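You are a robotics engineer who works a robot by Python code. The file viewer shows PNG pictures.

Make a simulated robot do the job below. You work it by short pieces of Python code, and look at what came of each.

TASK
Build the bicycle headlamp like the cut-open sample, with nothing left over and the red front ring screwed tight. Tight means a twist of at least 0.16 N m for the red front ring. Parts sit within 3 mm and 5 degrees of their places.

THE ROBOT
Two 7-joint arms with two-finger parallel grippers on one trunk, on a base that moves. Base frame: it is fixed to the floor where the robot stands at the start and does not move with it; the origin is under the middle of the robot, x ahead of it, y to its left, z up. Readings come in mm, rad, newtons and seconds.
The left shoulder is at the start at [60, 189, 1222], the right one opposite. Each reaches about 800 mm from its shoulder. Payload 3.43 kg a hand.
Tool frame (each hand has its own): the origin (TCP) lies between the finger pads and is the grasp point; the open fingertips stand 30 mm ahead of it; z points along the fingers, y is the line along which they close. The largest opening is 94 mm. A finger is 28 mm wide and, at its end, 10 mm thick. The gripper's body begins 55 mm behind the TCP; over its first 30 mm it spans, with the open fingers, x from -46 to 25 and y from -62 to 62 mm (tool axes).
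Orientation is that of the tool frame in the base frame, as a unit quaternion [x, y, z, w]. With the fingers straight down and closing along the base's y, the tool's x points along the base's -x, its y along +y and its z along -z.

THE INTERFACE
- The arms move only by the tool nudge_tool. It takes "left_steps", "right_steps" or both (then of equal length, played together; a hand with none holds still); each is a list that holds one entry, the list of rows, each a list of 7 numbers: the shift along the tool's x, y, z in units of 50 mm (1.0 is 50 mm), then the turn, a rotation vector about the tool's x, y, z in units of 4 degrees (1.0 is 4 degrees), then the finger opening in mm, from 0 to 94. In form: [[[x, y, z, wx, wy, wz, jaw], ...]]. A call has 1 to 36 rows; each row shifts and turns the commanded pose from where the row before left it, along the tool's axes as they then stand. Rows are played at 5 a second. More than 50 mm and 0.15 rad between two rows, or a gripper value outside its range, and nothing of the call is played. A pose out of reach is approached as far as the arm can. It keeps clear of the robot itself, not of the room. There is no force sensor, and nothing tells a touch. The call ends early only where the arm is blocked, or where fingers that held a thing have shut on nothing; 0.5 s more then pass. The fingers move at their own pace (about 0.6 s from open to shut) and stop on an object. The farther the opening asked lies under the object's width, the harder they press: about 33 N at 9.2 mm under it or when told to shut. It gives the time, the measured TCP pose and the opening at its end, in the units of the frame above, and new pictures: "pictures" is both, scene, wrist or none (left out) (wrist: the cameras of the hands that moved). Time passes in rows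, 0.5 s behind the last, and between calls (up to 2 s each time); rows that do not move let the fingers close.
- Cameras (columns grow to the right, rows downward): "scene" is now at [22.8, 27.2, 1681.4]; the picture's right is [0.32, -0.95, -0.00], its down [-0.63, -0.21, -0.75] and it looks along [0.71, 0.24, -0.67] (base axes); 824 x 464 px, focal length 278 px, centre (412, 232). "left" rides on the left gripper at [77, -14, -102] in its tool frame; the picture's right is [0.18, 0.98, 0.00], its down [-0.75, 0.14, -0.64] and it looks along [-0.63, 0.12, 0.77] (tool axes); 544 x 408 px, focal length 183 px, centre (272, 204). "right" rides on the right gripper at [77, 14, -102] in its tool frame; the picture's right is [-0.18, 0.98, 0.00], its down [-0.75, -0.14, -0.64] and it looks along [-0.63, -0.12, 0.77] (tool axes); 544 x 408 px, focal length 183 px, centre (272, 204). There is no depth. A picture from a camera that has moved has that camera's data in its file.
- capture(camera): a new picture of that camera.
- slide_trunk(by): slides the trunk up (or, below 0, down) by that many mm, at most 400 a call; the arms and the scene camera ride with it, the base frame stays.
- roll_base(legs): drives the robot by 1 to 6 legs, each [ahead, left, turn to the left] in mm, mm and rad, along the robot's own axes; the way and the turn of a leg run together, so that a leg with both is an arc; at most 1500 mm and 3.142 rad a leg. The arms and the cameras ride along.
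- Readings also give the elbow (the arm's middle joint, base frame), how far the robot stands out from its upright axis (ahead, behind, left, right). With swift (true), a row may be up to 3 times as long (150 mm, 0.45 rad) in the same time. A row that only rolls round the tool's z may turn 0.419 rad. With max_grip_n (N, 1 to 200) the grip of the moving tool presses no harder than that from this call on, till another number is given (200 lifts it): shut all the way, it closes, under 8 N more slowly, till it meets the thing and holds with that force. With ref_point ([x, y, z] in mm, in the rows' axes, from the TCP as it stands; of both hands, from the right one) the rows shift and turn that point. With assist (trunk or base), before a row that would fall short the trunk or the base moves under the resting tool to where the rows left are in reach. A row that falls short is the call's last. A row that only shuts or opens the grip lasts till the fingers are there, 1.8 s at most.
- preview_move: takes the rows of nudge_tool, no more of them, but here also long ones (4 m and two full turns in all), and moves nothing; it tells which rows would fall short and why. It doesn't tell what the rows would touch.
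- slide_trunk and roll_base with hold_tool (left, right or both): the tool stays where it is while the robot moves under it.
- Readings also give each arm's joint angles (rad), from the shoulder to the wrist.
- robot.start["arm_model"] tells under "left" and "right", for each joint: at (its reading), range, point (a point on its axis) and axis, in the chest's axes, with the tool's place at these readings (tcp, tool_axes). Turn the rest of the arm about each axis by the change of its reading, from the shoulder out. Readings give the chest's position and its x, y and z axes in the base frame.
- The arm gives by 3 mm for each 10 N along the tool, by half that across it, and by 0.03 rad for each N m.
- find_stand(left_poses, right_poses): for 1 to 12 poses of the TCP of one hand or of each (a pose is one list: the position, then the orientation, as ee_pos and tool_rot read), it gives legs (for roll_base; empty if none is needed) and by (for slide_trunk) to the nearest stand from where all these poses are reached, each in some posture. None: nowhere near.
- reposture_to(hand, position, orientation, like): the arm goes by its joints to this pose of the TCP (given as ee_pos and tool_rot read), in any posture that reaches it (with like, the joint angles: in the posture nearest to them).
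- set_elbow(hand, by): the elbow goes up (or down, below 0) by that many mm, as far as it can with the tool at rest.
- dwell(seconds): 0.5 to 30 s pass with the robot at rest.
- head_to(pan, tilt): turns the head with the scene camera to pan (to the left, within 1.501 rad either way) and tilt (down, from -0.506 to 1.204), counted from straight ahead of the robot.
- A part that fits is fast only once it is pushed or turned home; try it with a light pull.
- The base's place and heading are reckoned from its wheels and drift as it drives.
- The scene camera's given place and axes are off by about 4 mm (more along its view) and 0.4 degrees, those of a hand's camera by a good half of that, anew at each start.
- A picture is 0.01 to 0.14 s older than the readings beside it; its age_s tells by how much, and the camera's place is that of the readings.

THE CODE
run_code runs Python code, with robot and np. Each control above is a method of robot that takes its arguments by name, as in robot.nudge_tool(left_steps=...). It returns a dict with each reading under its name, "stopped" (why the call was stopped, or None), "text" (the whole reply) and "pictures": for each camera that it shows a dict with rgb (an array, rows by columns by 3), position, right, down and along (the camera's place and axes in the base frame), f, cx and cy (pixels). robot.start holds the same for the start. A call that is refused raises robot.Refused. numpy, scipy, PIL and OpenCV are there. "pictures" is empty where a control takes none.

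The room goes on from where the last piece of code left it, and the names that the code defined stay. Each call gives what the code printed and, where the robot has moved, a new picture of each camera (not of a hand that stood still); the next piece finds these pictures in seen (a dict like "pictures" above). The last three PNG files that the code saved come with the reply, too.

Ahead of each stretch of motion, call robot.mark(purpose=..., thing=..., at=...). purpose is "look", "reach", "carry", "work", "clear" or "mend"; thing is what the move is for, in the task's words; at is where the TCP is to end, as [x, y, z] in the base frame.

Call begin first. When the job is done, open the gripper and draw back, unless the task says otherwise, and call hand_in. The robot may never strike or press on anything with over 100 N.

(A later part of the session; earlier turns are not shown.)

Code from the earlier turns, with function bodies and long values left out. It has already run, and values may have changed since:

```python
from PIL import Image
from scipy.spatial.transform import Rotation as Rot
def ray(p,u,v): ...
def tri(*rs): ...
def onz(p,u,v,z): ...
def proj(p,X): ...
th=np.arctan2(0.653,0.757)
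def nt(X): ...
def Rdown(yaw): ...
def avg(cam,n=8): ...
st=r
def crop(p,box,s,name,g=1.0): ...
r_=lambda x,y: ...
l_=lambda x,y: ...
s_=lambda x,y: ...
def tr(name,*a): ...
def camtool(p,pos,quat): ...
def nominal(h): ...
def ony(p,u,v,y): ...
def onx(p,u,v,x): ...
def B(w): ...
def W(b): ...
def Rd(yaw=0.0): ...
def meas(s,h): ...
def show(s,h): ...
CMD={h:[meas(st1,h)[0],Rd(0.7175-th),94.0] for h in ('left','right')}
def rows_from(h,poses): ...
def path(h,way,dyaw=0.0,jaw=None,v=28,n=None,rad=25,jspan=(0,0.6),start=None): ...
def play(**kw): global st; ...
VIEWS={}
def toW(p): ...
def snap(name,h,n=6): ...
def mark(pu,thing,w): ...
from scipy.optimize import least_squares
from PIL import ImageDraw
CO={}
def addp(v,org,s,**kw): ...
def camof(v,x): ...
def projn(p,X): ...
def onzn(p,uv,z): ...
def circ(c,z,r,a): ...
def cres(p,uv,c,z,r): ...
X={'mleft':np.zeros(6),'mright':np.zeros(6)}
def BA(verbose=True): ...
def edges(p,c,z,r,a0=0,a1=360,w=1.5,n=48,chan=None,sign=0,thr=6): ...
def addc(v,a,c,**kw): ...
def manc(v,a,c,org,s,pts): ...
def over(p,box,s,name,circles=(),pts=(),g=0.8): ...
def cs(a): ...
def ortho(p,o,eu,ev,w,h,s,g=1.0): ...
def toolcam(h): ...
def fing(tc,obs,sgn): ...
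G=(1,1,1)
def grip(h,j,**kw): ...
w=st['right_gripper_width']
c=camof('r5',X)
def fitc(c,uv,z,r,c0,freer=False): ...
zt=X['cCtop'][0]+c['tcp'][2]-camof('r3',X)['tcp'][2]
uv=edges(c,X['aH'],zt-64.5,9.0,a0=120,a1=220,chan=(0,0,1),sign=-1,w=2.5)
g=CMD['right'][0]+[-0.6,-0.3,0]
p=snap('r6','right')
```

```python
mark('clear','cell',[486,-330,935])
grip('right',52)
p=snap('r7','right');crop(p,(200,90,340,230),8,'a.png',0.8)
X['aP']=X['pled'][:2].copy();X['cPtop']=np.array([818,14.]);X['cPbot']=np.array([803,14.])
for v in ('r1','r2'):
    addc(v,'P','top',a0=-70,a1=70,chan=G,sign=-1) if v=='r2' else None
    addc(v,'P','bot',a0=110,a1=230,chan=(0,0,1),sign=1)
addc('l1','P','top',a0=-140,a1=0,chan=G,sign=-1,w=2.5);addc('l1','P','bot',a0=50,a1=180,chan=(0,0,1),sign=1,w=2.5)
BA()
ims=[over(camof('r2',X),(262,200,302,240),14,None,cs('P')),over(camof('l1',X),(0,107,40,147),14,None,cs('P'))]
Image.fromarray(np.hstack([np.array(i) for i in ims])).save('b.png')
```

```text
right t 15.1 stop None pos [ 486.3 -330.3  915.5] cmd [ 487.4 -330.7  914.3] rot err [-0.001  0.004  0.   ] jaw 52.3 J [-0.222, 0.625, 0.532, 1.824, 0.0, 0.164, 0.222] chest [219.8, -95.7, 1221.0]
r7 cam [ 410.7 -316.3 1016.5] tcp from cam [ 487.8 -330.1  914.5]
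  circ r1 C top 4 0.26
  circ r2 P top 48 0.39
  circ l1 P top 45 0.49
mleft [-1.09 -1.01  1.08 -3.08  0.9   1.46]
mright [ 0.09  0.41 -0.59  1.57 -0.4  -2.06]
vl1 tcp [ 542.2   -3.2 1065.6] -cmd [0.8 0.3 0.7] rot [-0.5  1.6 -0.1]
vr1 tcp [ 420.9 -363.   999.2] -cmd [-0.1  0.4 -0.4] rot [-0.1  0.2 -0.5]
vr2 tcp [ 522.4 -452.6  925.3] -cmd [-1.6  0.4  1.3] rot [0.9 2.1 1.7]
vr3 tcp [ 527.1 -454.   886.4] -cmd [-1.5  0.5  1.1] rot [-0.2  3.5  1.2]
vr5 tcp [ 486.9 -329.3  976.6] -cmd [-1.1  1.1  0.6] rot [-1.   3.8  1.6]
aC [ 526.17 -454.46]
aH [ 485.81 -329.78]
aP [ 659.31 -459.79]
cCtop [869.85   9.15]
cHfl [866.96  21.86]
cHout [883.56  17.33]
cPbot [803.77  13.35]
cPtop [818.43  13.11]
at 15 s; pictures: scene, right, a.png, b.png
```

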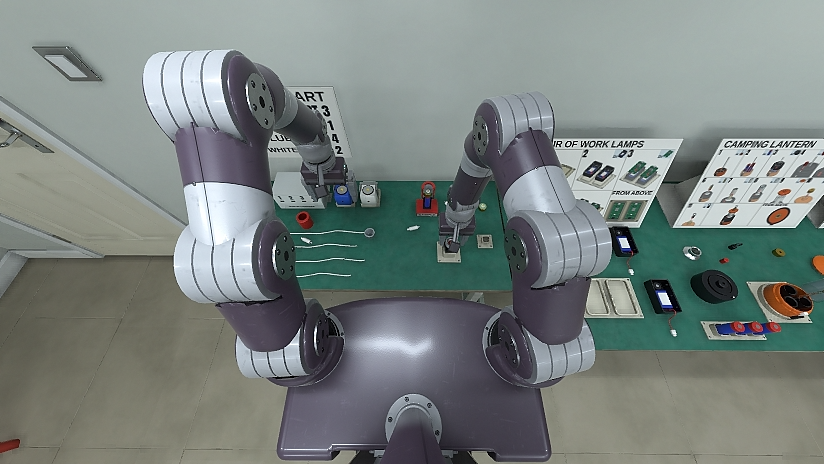

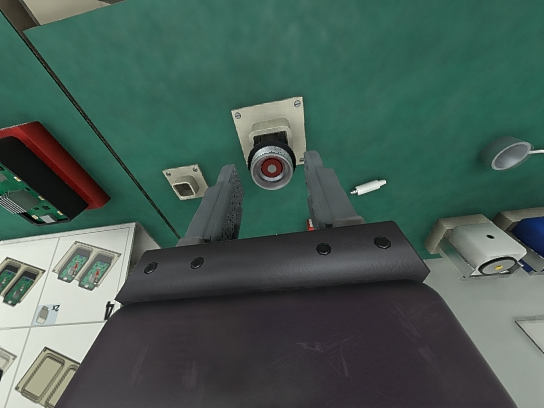

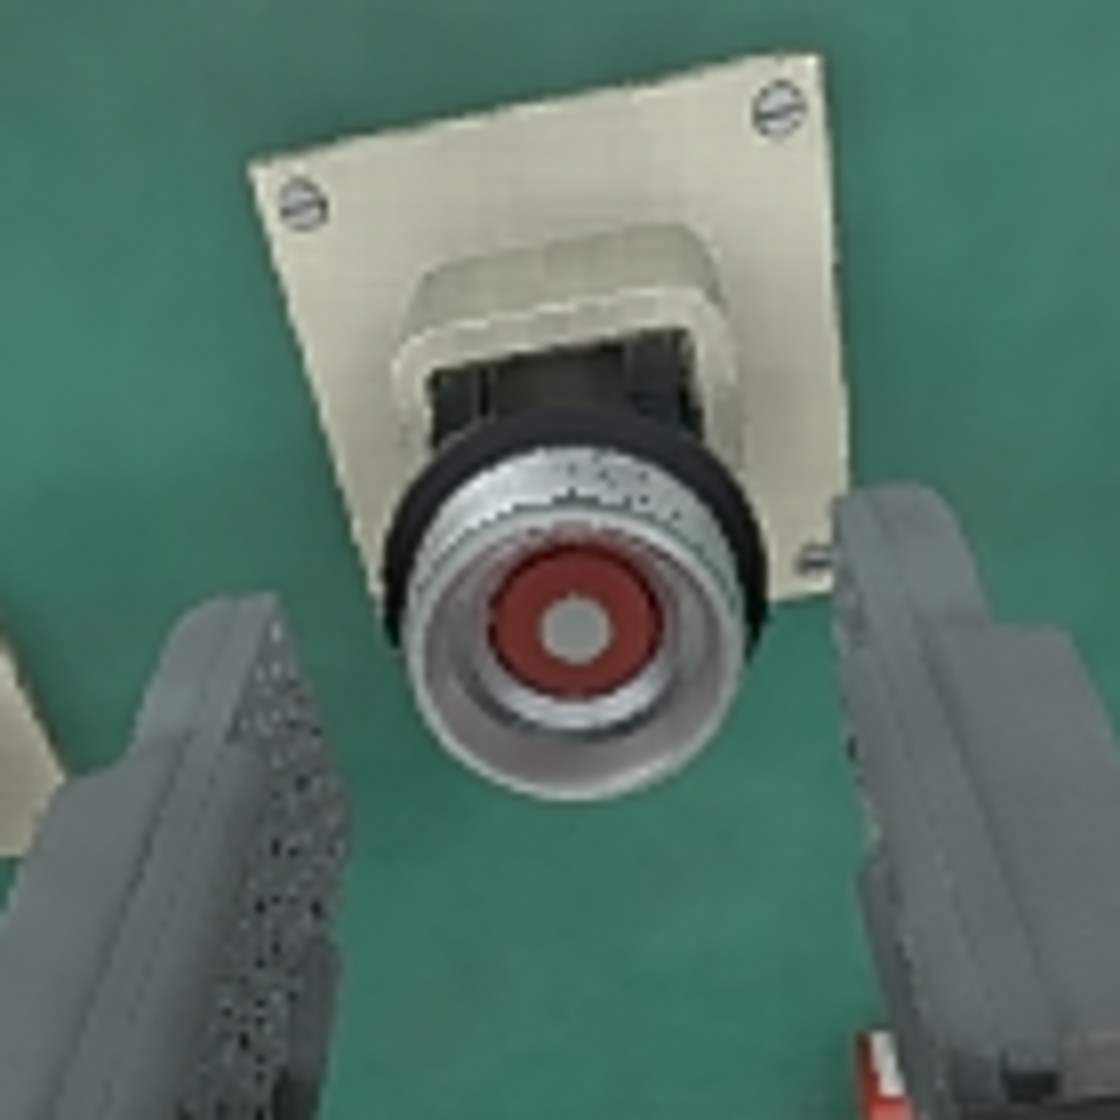

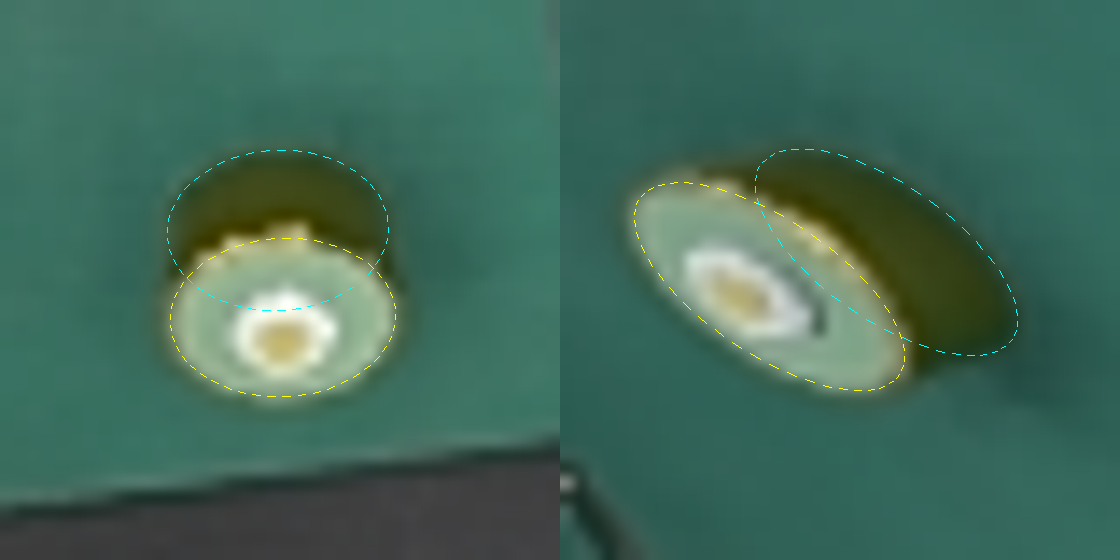

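```python
addp('r7',(200,90),8,hNR=(304,204),hNL=(779,109),kNR=(248,163),kNL=(820,50))
X['vr7']=np.zeros(6);BA(False)
addc('r7','H','out',a0=-85,a1=65,chan=G,sign=-1);addc('r7','H','fl',a0=100,a1=240,chan=G,sign=1)
BA()
c=camof('r7',X)
for z in (875,876,877,878): print(z,onz(c,200+576/8,90+629/8,z))
print('sign',onz(camof('r2',X),198,192,803),tri(ray(camof('r2',X),198,192),ray(camof('r5',X),155,199)))
tgt=np.array([659.3+1.8,-459.8-0.4,868])
ps=path('right',[CMD['right'][0]+[0,0,25],[tgt[0]-20,tgt[1]+15,915],tgt],v=30,rad=30)
print(robot.preview_move(right_steps=[rows_from('right',ps+[(tgt-[0,0,32],ps[-1][1],52)])])['text'])
```

```text
circ r1 C top 4 0.26
  circ r2 P top 48 0.39
  circ l1 P top 45 0.49
  circ r2 P top 48 0.39
  circ l1 P top 45 0.49
  circ r7 H fl 38 0.51
mleft [-1.23 -1.02  1.21 -2.74  0.54  1.65]
mright [ 0.24  0.42 -0.71  2.76 -0.72 -1.04]
vl1 tcp [ 542.3   -3.2 1065.6] -cmd [0.8 0.3 0.7] rot [-0.5  1.5 -0.1]
vr1 tcp [ 421.1 -363.   999. ] -cmd [ 0.1  0.4 -0.6] rot [ 0.1  0.3 -0.3]
vr2 tcp [ 522.6 -452.7  925.2] -cmd [-1.4  0.3  1.2] rot [0.7 2.1 1.4]
vr3 tcp [ 527.3 -454.1  886.2] -cmd [-1.3  0.4  1. ] rot [-0.7  3.7  0.9]
vr5 tcp [ 487.  -329.4  976.6] -cmd [-1.   1.   0.6] rot [-0.6  3.6  1.5]
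vr7 tcp [ 486.  -330.   915.4] -cmd [-1.4  0.7  1.1] rot [-1.7  4.1  0.7]
aC [ 526.06 -454.77]
aH [ 485.99 -330.24]
aP [ 659.73 -460.45]
cCtop [870.18   9.14]
cHfl [867.23  21.84]
cHout [883.56  17.3 ]
cPbot [803.53  13.4 ]
cPtop [818.17  13.12]
875 [ 486.378 -330.206  875.   ]
876 [ 485.839 -330.104  876.   ]
877 [ 485.3   -330.003  877.   ]
878 [ 484.761 -329.901  878.   ]
sign [ 586.832 -578.654  803.   ] (array([ 587.862, -580.486,  799.564]), [1.0, 1.0])
every row is in reach
at 15 s; pictures: scene
```

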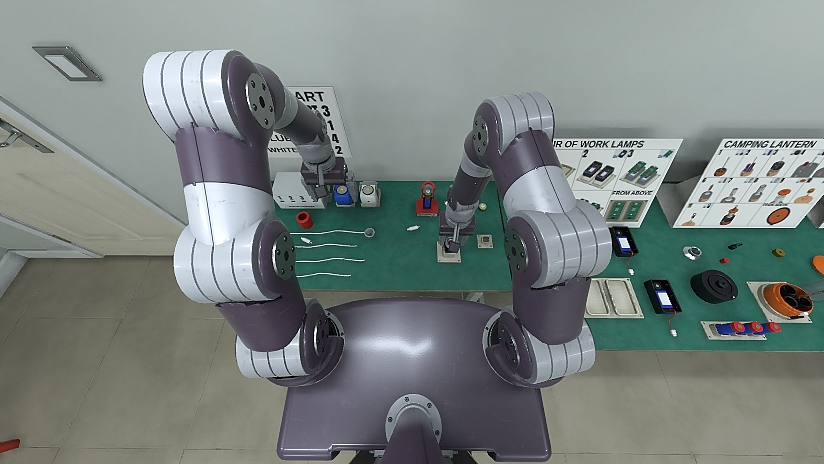

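```python
mark('reach','LED module',[659.5,-460,840])
play(right=ps)
p=snap('r8','right');X['vr8']=np.zeros(6)
over(camof('r8',X),(220,110,320,210),11,'a.png',cs('P'))
crop(p,(400,0,544,230),5,'b.png',0.8)
```

```text
right t 18.1 stop None pos [ 660.  -460.4  867.8] cmd [ 661.1 -460.2  868. ] rot err [0.    0.006 0.002] jaw 52.3 J [0.117, 1.185, 0.23, 1.089, -0.002, 0.641, -0.115] chest [220.7, -95.6, 1220.9]
r8 cam [ 582.8 -445.3  970.7] tcp from cam [ 659.9 -459.2  868.7]
at 18 s; pictures: scene, right, a.png, b.png
```

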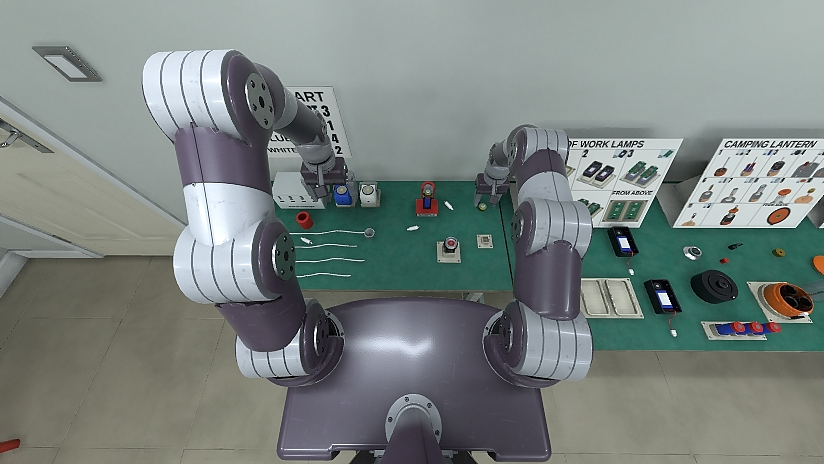

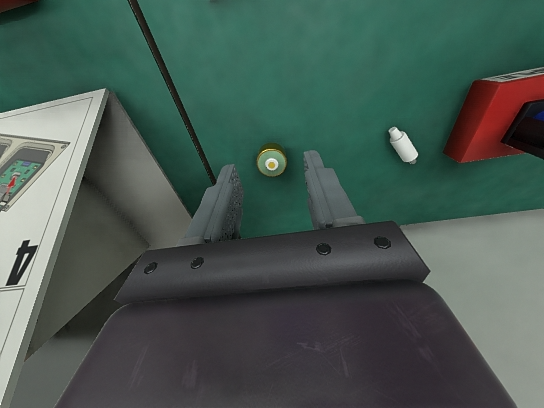

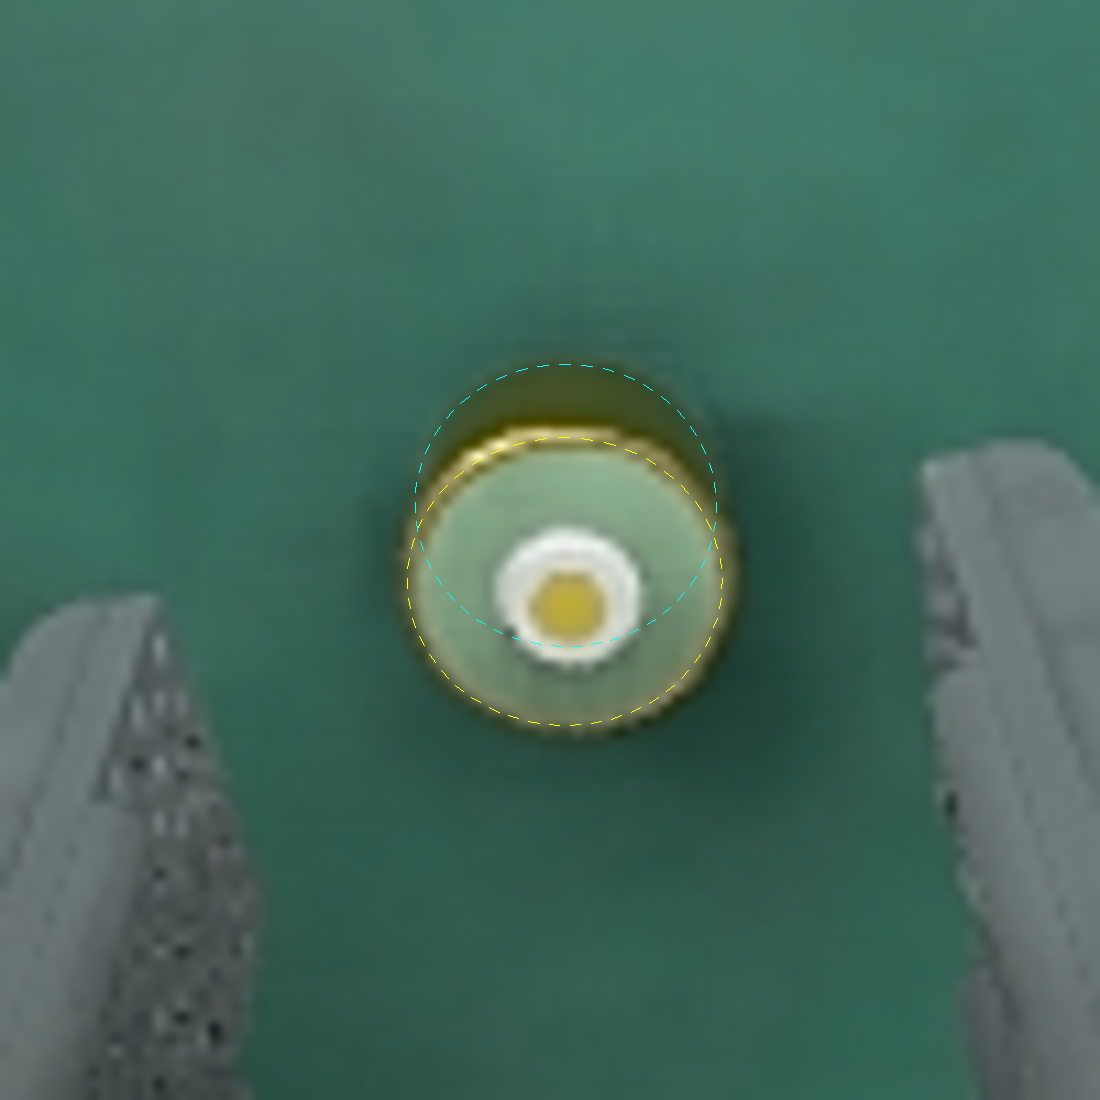

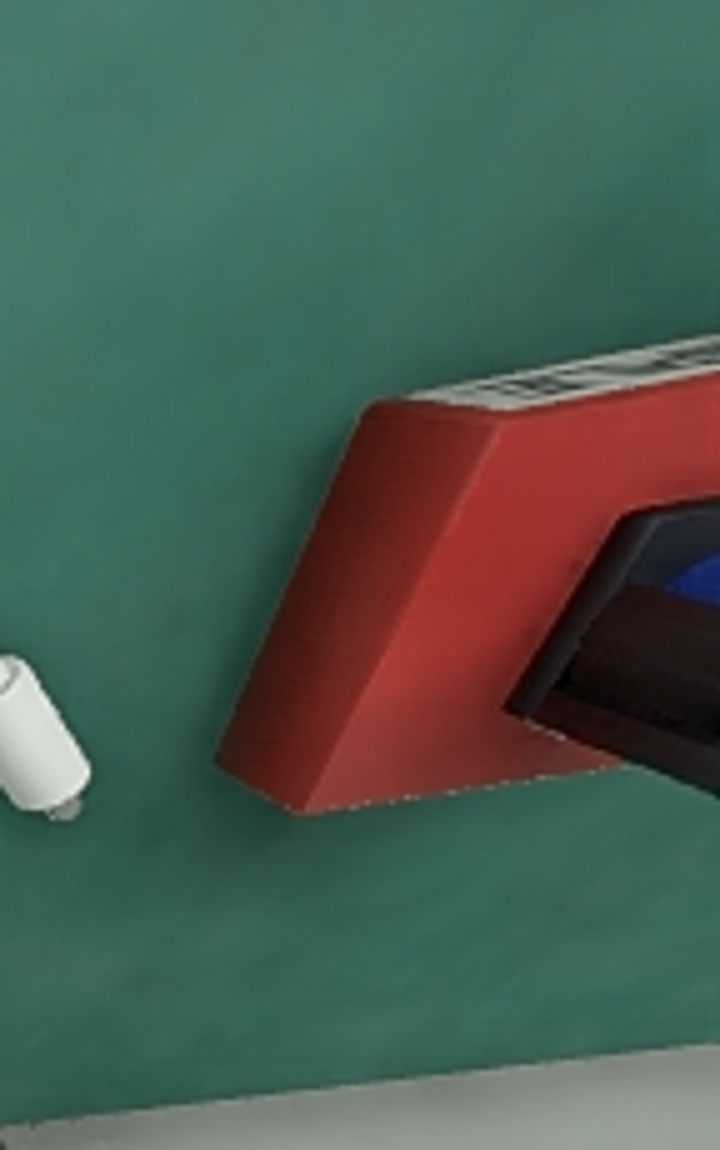

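```python
addp('r8',(220,110),11,led=(567,607))
for k in [('r2','P','top'),('l1','P','top'),('r7','H','fl')]: del CO[k]
BA(False)
addc('r8','P','bot',a0=110,a1=230,chan=(0,0,1),sign=1)
X['cPtop']=np.array([818,13.8]);addc('r8','P','top',chan=(1,0,0),sign=-1)
BA();print(X['pled'])
c=camof('r8',X);off=c['tcp']-CMD['right'][0]
g=np.r_[X['aP']+[0,-0.3],839.0]-off;print(g)
play(right=path('right',[g],v=11))
p=snap('r9','right');X['vr9']=np.zeros(6)
over(camof('r9',X),(220,120,320,220),11,'a.png',cs('P'))
```

```text
circ r1 C top 4 0.26
  circ r1 C top 4 0.26
  circ r8 P top 48 0.32
mleft [-1.09 -0.99  1.15 -2.38  0.72  1.26]
mright [ 0.09  0.38 -0.64  2.43 -0.27 -1.57]
vl1 tcp [ 542.2   -3.2 1065.6] -cmd [0.8 0.3 0.7] rot [-0.6  1.5 -0.1]
vr1 tcp [ 421.1 -363.   999.1] -cmd [ 0.1  0.3 -0.5] rot [-0.1 -0.1 -0.5]
vr2 tcp [ 522.5 -452.6  925.2] -cmd [-1.5  0.4  1.2] rot [1.  1.9 1.4]
vr3 tcp [ 527.2 -454.   886.3] -cmd [-1.4  0.4  1.1] rot [-0.3  3.4  1. ]
vr5 tcp [ 487.  -329.5  976.6] -cmd [-1.   0.9  0.6] rot [-0.7  3.6  1.5]
vr7 tcp [ 486.3 -330.   915.2] -cmd [-1.1  0.7  0.9] rot [-1.9  4.8  0.8]
vr8 tcp [ 659.6 -459.8  867.9] -cmd [-1.5  0.4 -0.1] rot [-0.2  6.4  2.5]
aC [ 526.03 -454.63]
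aH [ 485.94 -330.18]
aP [ 659.41 -460.08]
cCtop [870.3    9.13]
cHfl [867.14  21.82]
cHout [883.68  17.31]
cPbot [804.41  13.8 ]
cPtop [817.98  13.74]
[ 659.16  -460.168  822.056]
[ 660.937 -460.801  839.094]
right t 19.3 stop None pos [ 659.7 -460.9  840.1] cmd [ 660.9 -460.8  839.1] rot err [0.    0.006 0.002] jaw 52.3 J [0.117, 1.271, 0.225, 1.026, -0.002, 0.621, -0.117] chest [220.6, -95.7, 1220.9]
r9 cam [ 583.  -445.   940.6] tcp from cam [ 660.  -458.9  838.6]
at 19 s; pictures: scene, right, a.png
```

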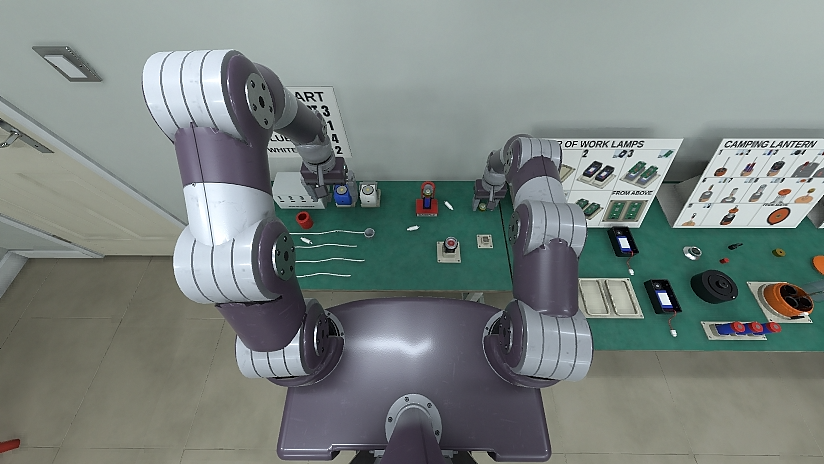

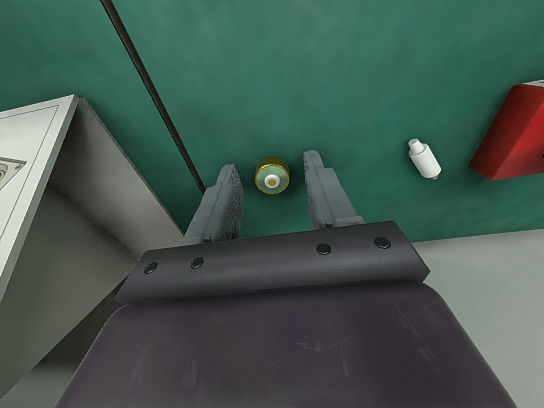

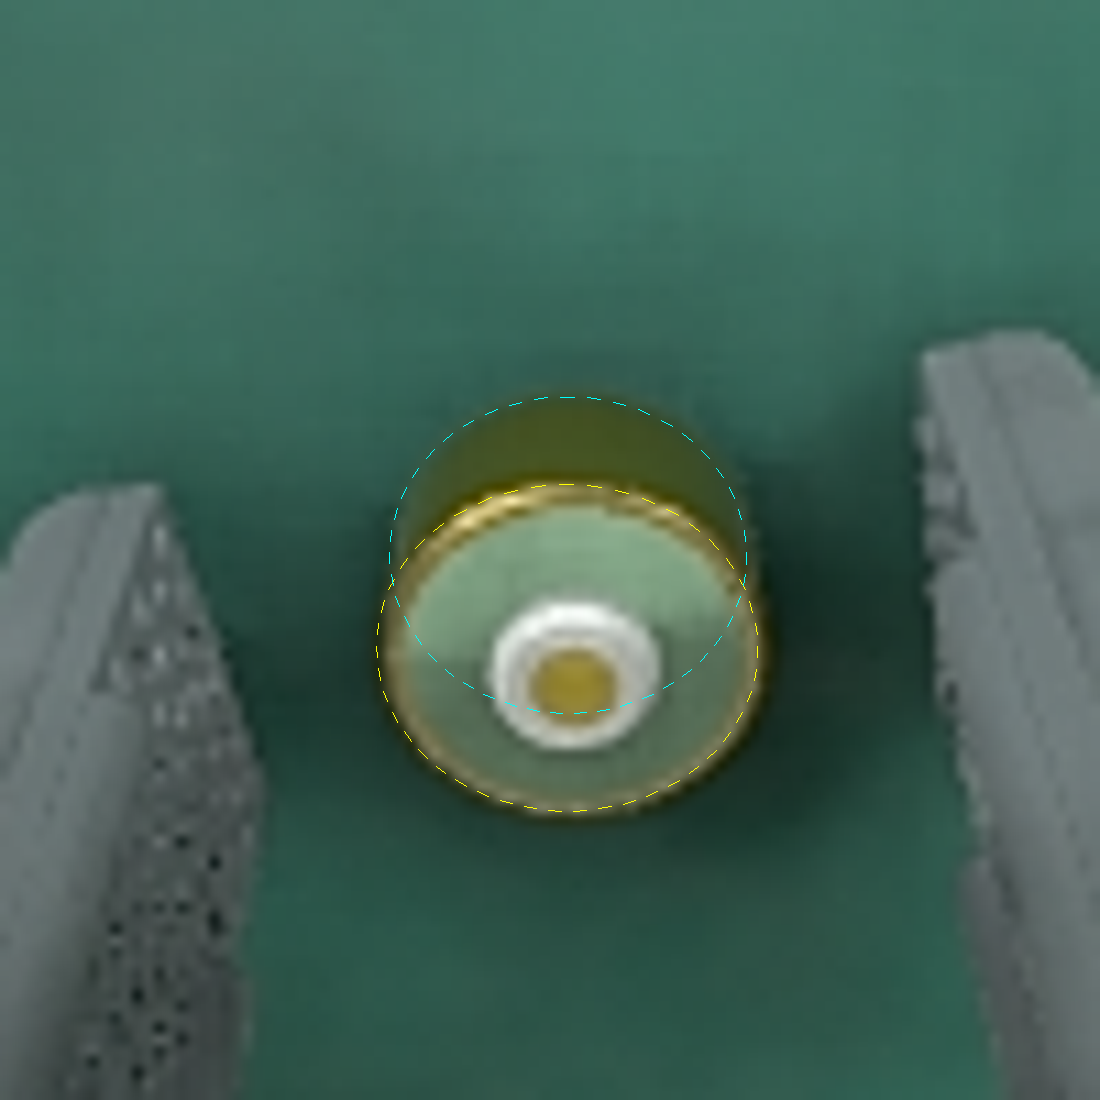

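```python
grip('right',0)
p=snap('r10','right');crop(p,(220,120,320,220),10,'a.png',0.8)
w=st['right_gripper_width']
if 24<w<30:
    g=CMD['right'][0]
    tgt=np.array([487.1,-331.1,930])
    mark('carry','LED module',[486,-330,913])
    play(right=path('right',[g+[0,0,40],[g[0]-40,g[1]+30,948],tgt+[0,0,20],tgt],v=30,rad=50))
    p5=snap('r11','right');X['vr11']=np.zeros(6)
    crop(p5,(200,90,340,230),8,'b.png',0.8)
```

```text
right t 20.9 stop None pos [ 659.7 -461.1  840.1] cmd [ 660.9 -460.8  839.1] rot err [-0.001  0.004  0.002] jaw 26.2 J [0.117, 1.269, 0.227, 1.028, 0.0, 0.62, -0.117] chest [220.7, -95.6, 1220.9]
r10 cam [ 582.8 -445.1  940.5] tcp from cam [ 659.8 -459.   838.5]
right t 22.5 stop stopped in row 5 (right hand): the held thing left the tool; the commanded pose is now the measured one pos [ 643.1 -447.8  905.9] cmd [ 487.1 -331.1  930. ] rot err [-0.003  0.003  0.   ] jaw 0.8 J [0.094, 1.011, 0.283, 1.243, -0.005, 0.606, -0.091] chest [221.7, -95.5, 1220.6]
time_s: 22.5
left_ee_pos: [414.8, 350.8, 1064.7]
left_tool_rot: [-0.351, 0.937, -0.001, -0.002]
left_gripper_width: 93.9
left_joint angles: [0.056, 0.408, 0.279, 1.815, 0.0, 0.637, -0.056]
left_elbow: [277.1, 217.0, 1468.2]
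right_ee_pos: [779.5, 81.0, 905.9]
right_tool_rot: [-0.351, 0.936, -0.002, -0.001]
right_gripper_width: 0.8
right_joint angles: [0.094, 1.011, 0.283, 1.243, -0.005, 0.606, -0.091]
right_elbow: [630.3, -27.8, 1316.3]
right joints allow a turn about the tool's z of: [2.967, -2.793]
trunk travel left (down, up): [-794.0, 196.0]
robot x, y, heading: [220.0, -97.0, 0.717]
stands out: [585.0, 240.0, 272.0, 283.0]
chest position: [221.7, -95.5, 1220.6]
chest axes: [[0.753, 0.658, -0.0025], [-0.658, 0.7531, 0.0002], [0.002, 0.0014, 1.0]]
head pan, tilt: [0.002, 1.08]
stopped in row 5 (right hand): the held thing left the tool; the commanded pose is now the measured one
r11 cam [ 566.5 -434.3 1008.1] tcp from cam [ 643.6 -448.1  906.1]
at 22 s; pictures: scene, right, a.png, b.png
```

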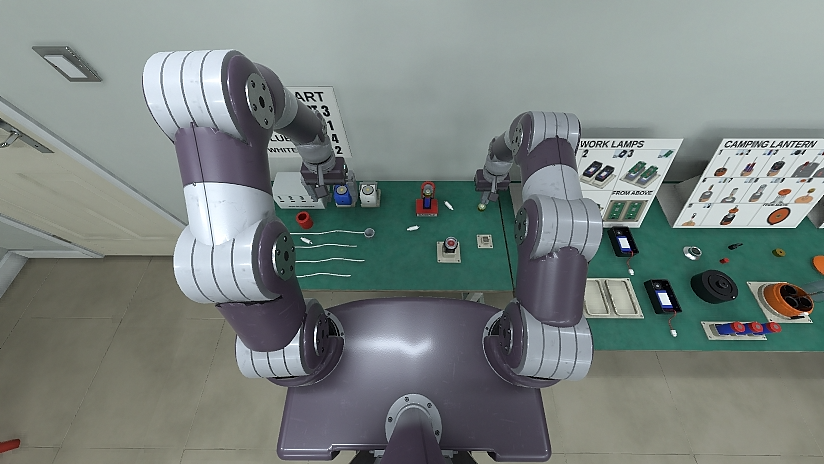

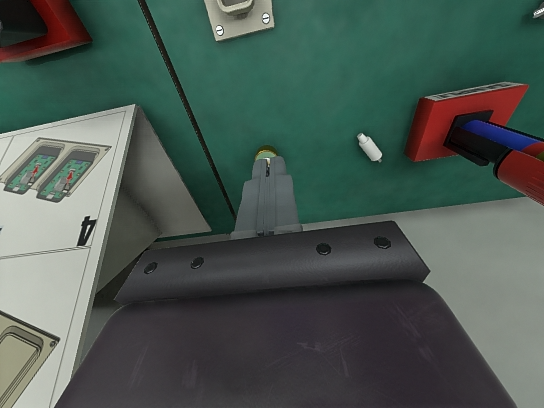

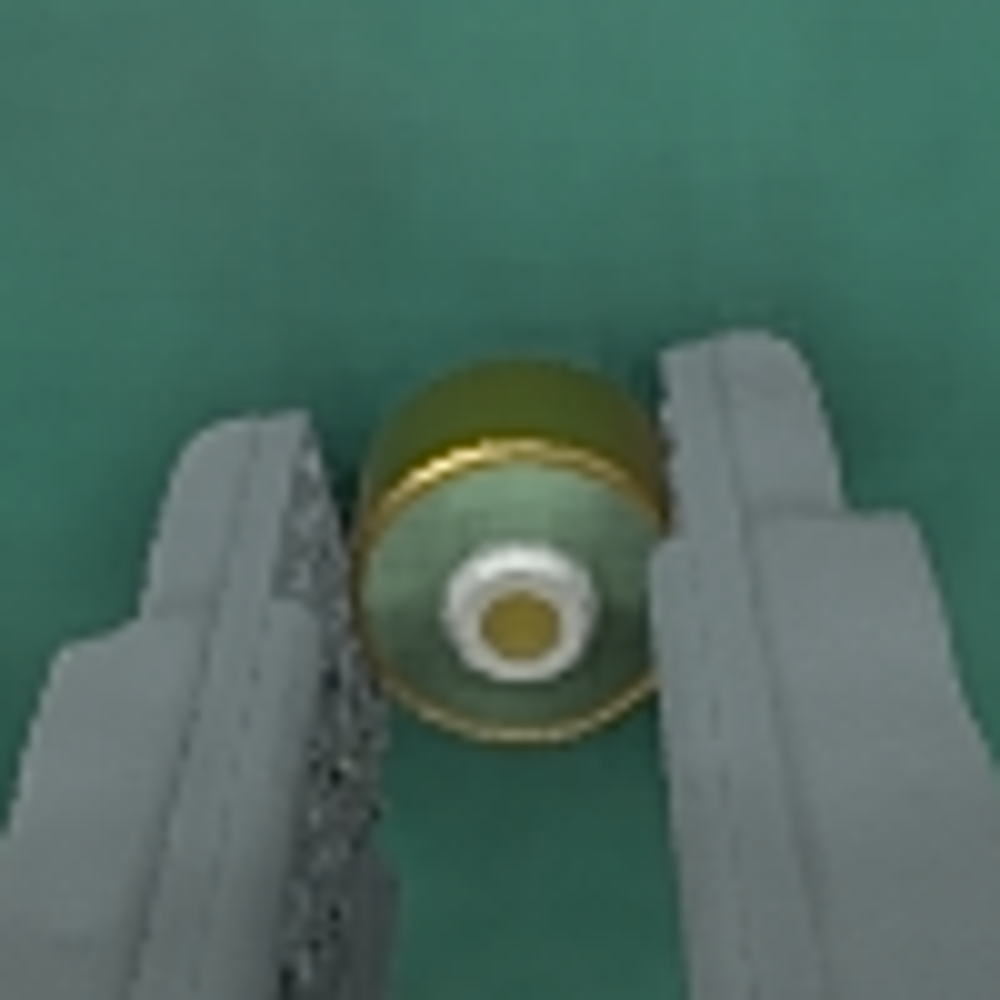

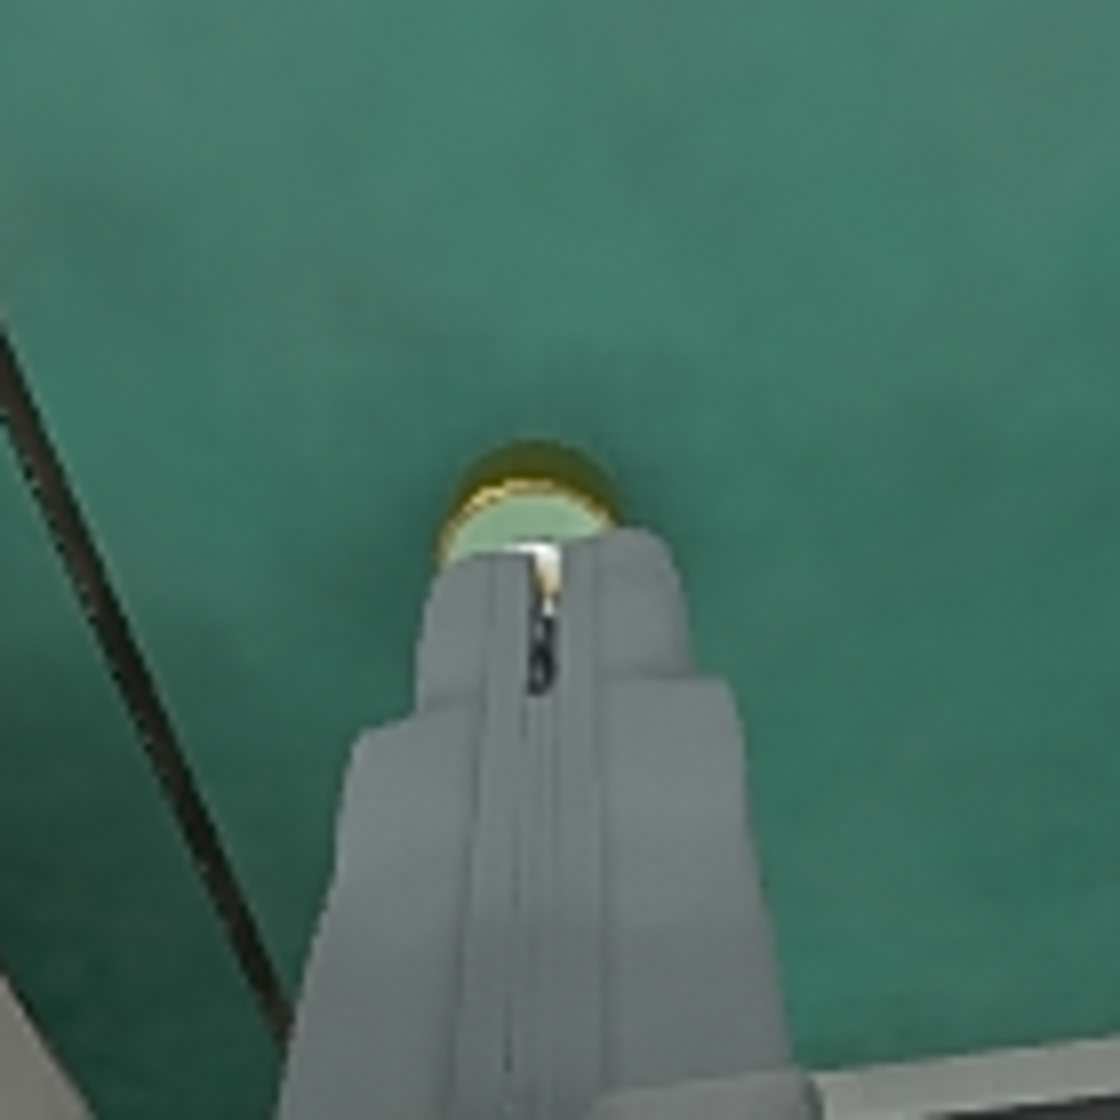

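```python
pm,qm=meas(st,'right');CMD['right']=[pm,qm,0.0];VIEWS['r11']['cmd']=list(CMD['right'])
p=VIEWS['r11']
crop(p,(200,0,290,50),10,'c.png',0.8)
tc=toolcam('right')
for q in ((532,552),(562,545),(540,695),(530,690),(552,690)): print(q,onx(tc,200+q[0]/8,90+q[1]/8,15.3))
ims=[crop(VIEWS[v],b,10,None,0.6) for v,b in (('r11',(235,140,305,240)),('r9',(195,140,265,240)))]
Image.fromarray(np.clip((np.hstack([np.array(i) for i in ims]).astype(float)-70)*2.2,0,255).astype(np.uint8)).save('a.png')
ims=[]
for v,j in (('r1',94),('r9',52.3)):
    ims.append(ortho(dict(tc,rgb=VIEWS[v]['rgb']),(30,-j/2,-35),(-1,0,0),(0,0,1),60,75,9,0.6))
ims.append(ortho(dict(toolcam('left'),rgb=VIEWS['l1']['rgb']),(30,47,-35),(-1,0,0),(0,0,1),60,75,9,0.6))
im=Image.fromarray(np.clip((np.hstack(ims).astype(float)-60)*2,0,255).astype(np.uint8));d=ImageDraw.Draw(im)
for z in range(-30,40,5): d.line([(0,(z+35)*9),(15,(z+35)*9)],fill='yellow');d.text((18,(z+35)*9-5),str(z),fill='yellow')
im.save('b.png')
```

```text
(532, 552) [15.3   -1.404 27.708]
(562, 545) [15.3    1.535 28.109]
(540, 695) [15.3   -0.043  1.173]
(530, 690) [15.3   -0.911  2.217]
(552, 690) [15.3    0.956  1.659]
at 22 s; pictures: c.png, a.png, b.png
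```

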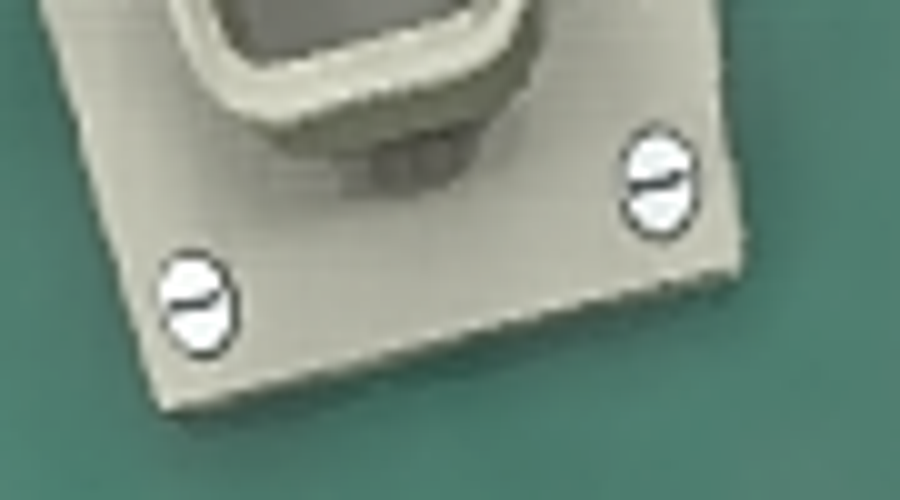

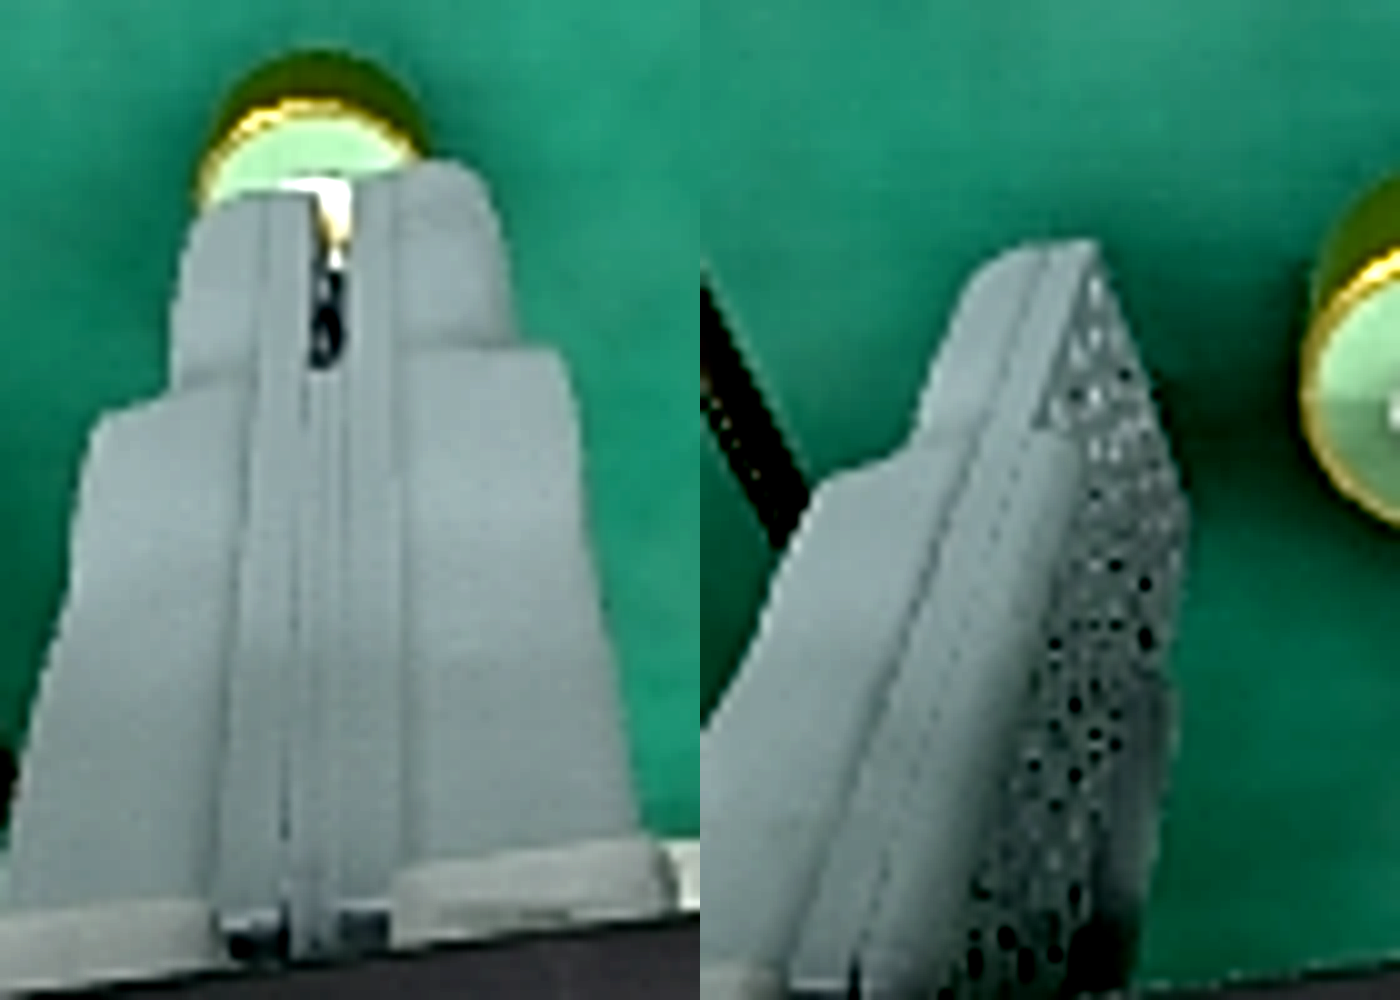

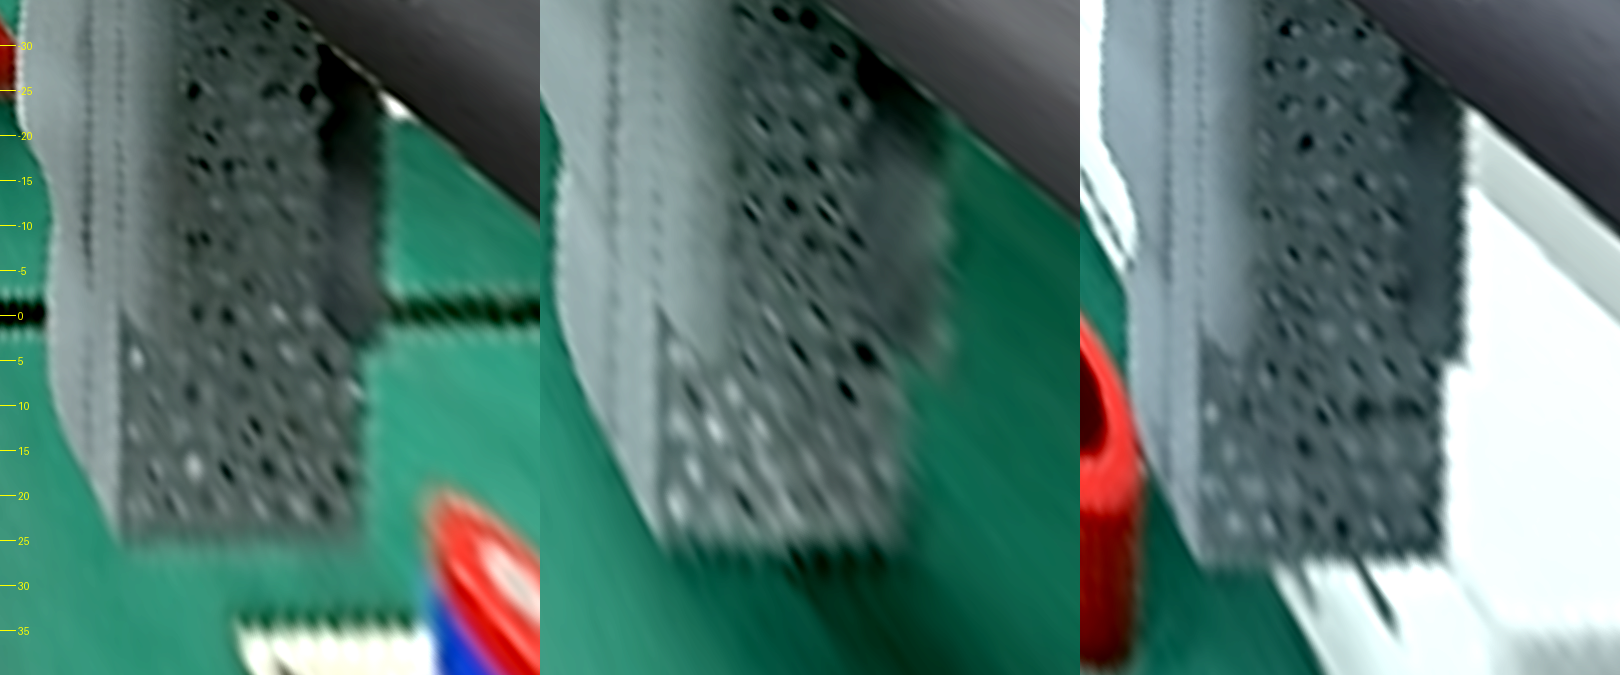

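```python
addp('r9',(220,120),11,led=(573,686))
addp('r11',(200,0),10,cFR=(197,304),cFL=(658,184))
BA(False)
c=camof('r11',X);print(c['tcp'],camof('r9',X)['tcp'])
uv=edges(c,X['aP'],*X['cPbot'],a0=120,a1=220,chan=(0,0,1),sign=1,w=3)
pp,e=fitc(c,uv,*X['cPbot'],X['aP']);print('pill now',pp,e,'was',X['aP'])
def level(ps,q1):
    out=[];q0=ps[0][1];d=(q1*ps[-1][1].inv()).as_rotvec()
    return [(p,Rot.from_rotvec(d*min(1,2*(k+1)/len(ps)))*q,j) for k,(p,q,j) in enumerate(ps)]
if np.linalg.norm(pp-X['aP'])<5:
    g=np.r_[pp+[1.5,-0.7],835]
    mark('mend','LED module',g)
    play(right=level(path('right',[g+[0,0,40],g],jaw=52,v=14),Rd(0.7175-th)))
    p=snap('r12','right');X['vr12']=np.zeros(6)
    over(camof('r12',X),(220,120,320,220),11,'a.png',cs('P'))
```

```text
circ r1 C top 4 0.26
  circ r8 P top 48 0.32
[ 642.999 -447.959  906.01 ] [ 659.62  -460.167  839.191]
pill now [ 659.378 -457.066] 0.651185454747048 was [ 659.53  -459.867]
right t 24.7 stop None pos [ 659.9 -458.2  835.9] cmd [ 660.9 -457.8  835. ] rot err [-0.002  0.001  0.   ] jaw 51.8 J [0.112, 1.272, 0.237, 1.018, -0.003, 0.613, -0.108] chest [221.5, -95.5, 1220.6]
r12 cam [ 583.1 -444.   938.2] tcp from cam [ 660.2 -457.8  836.2]
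at 25 s; pictures: scene, right, a.png
```

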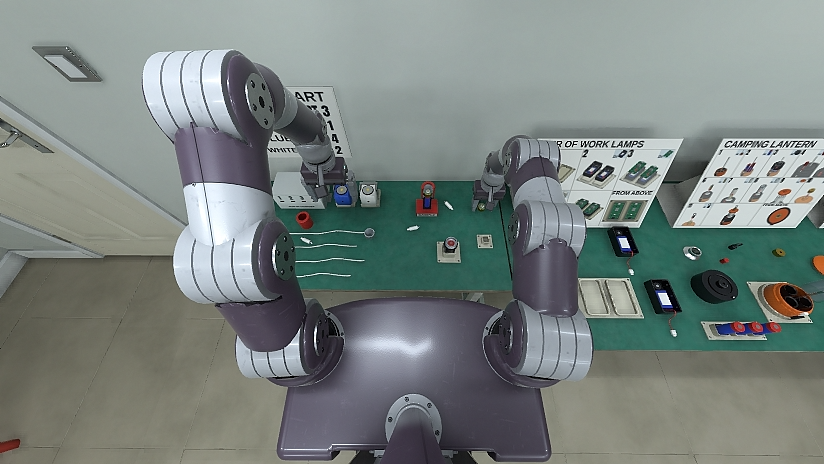

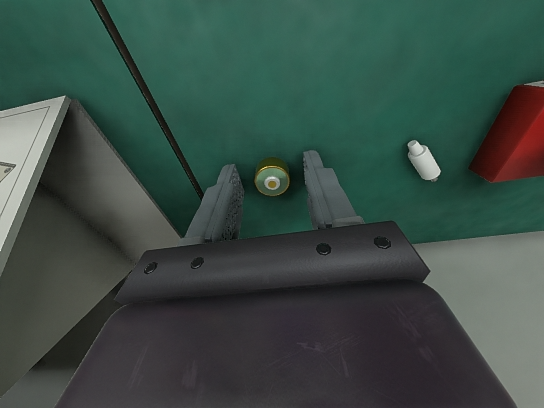

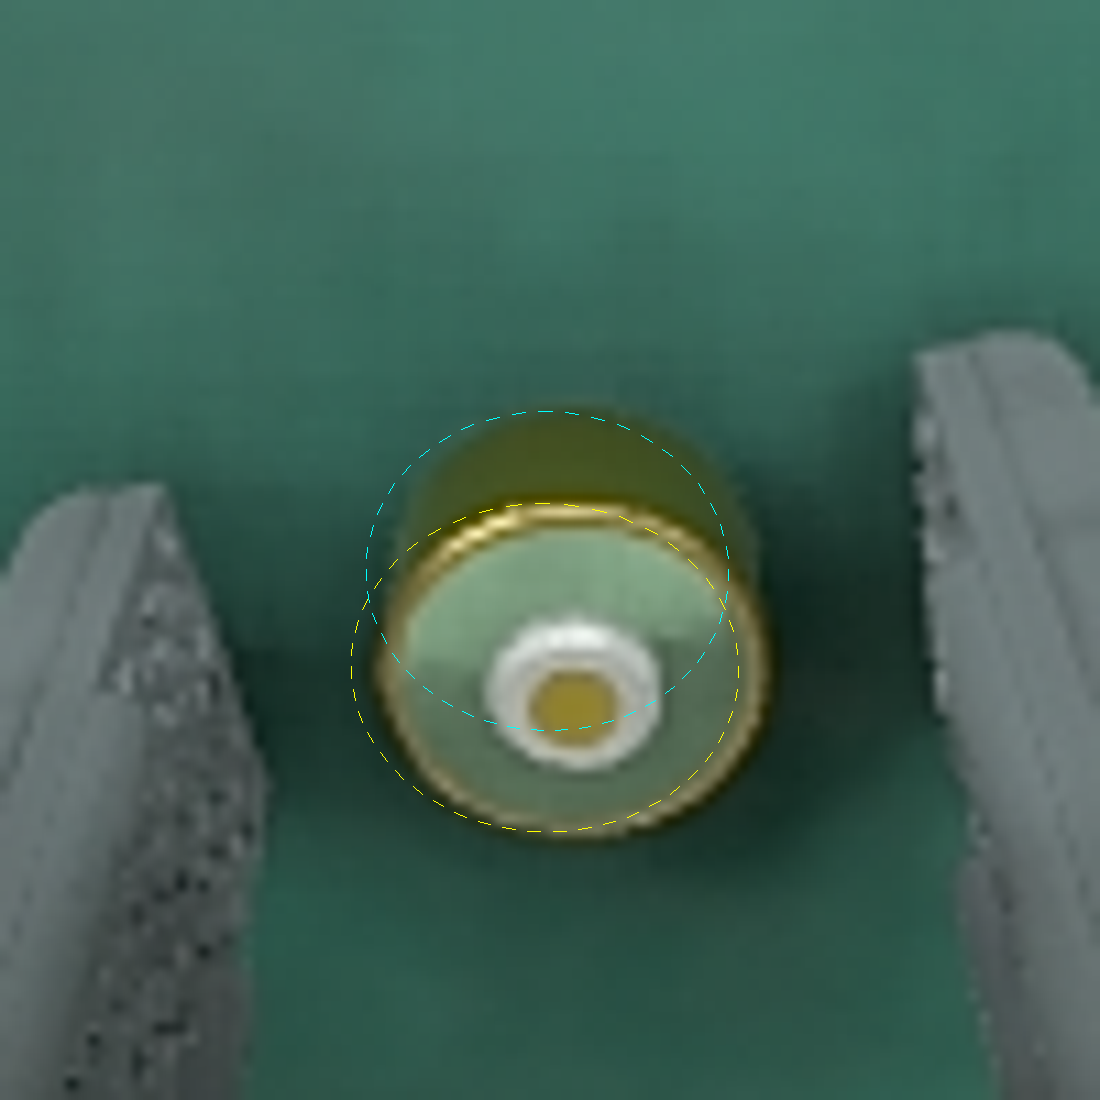

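```python
g=CMD['right'][0]+[0,0,-2.0]
play(right=[(g,CMD['right'][1],52)])
grip('right',0,max_grip_n=15)
p=snap('r13','right');a=crop(p,(235,140,310,210),10,None,0.8)
mark('carry','LED module',[486,-330,913])
play(right=path('right',[g+[0,0,14]],n=4))
p=snap('r14','right');b=crop(p,(235,140,310,210),10,None,0.8)
Image.fromarray(np.hstack([np.array(a),np.array(b)])).save('a.png')
```

```text
right t 25.2 stop None pos [ 660.1 -459.9  834. ] cmd [ 660.9 -457.8  833. ] rot err [-0.002  0.001  0.   ] jaw 51.8 J [0.112, 1.279, 0.236, 1.012, -0.003, 0.613, -0.108] chest [221.5, -95.5, 1220.6]
right t 27.0 stop None pos [ 660.  -460.5  834.5] cmd [ 660.9 -457.8  833. ] rot err [-0.002  0.001  0.002] jaw 26.2 J [0.113, 1.276, 0.237, 1.014, -0.002, 0.611, -0.112] chest [221.5, -95.5, 1220.6]
r13 cam [ 582.9 -444.2  936.6] tcp from cam [ 660.  -458.   834.6]
right t 28.1 stop None pos [ 660.6 -458.1  848. ] cmd [ 660.9 -457.8  847. ] rot err [-0.001  0.003  0.002] jaw 26.6 J [0.112, 1.237, 0.241, 1.04, -0.002, 0.623, -0.11] chest [221.5, -95.5, 1220.6]
r14 cam [ 583.8 -443.6  949.9] tcp from cam [ 660.9 -457.5  847.9]
at 28 s; pictures: scene, right, a.png
```

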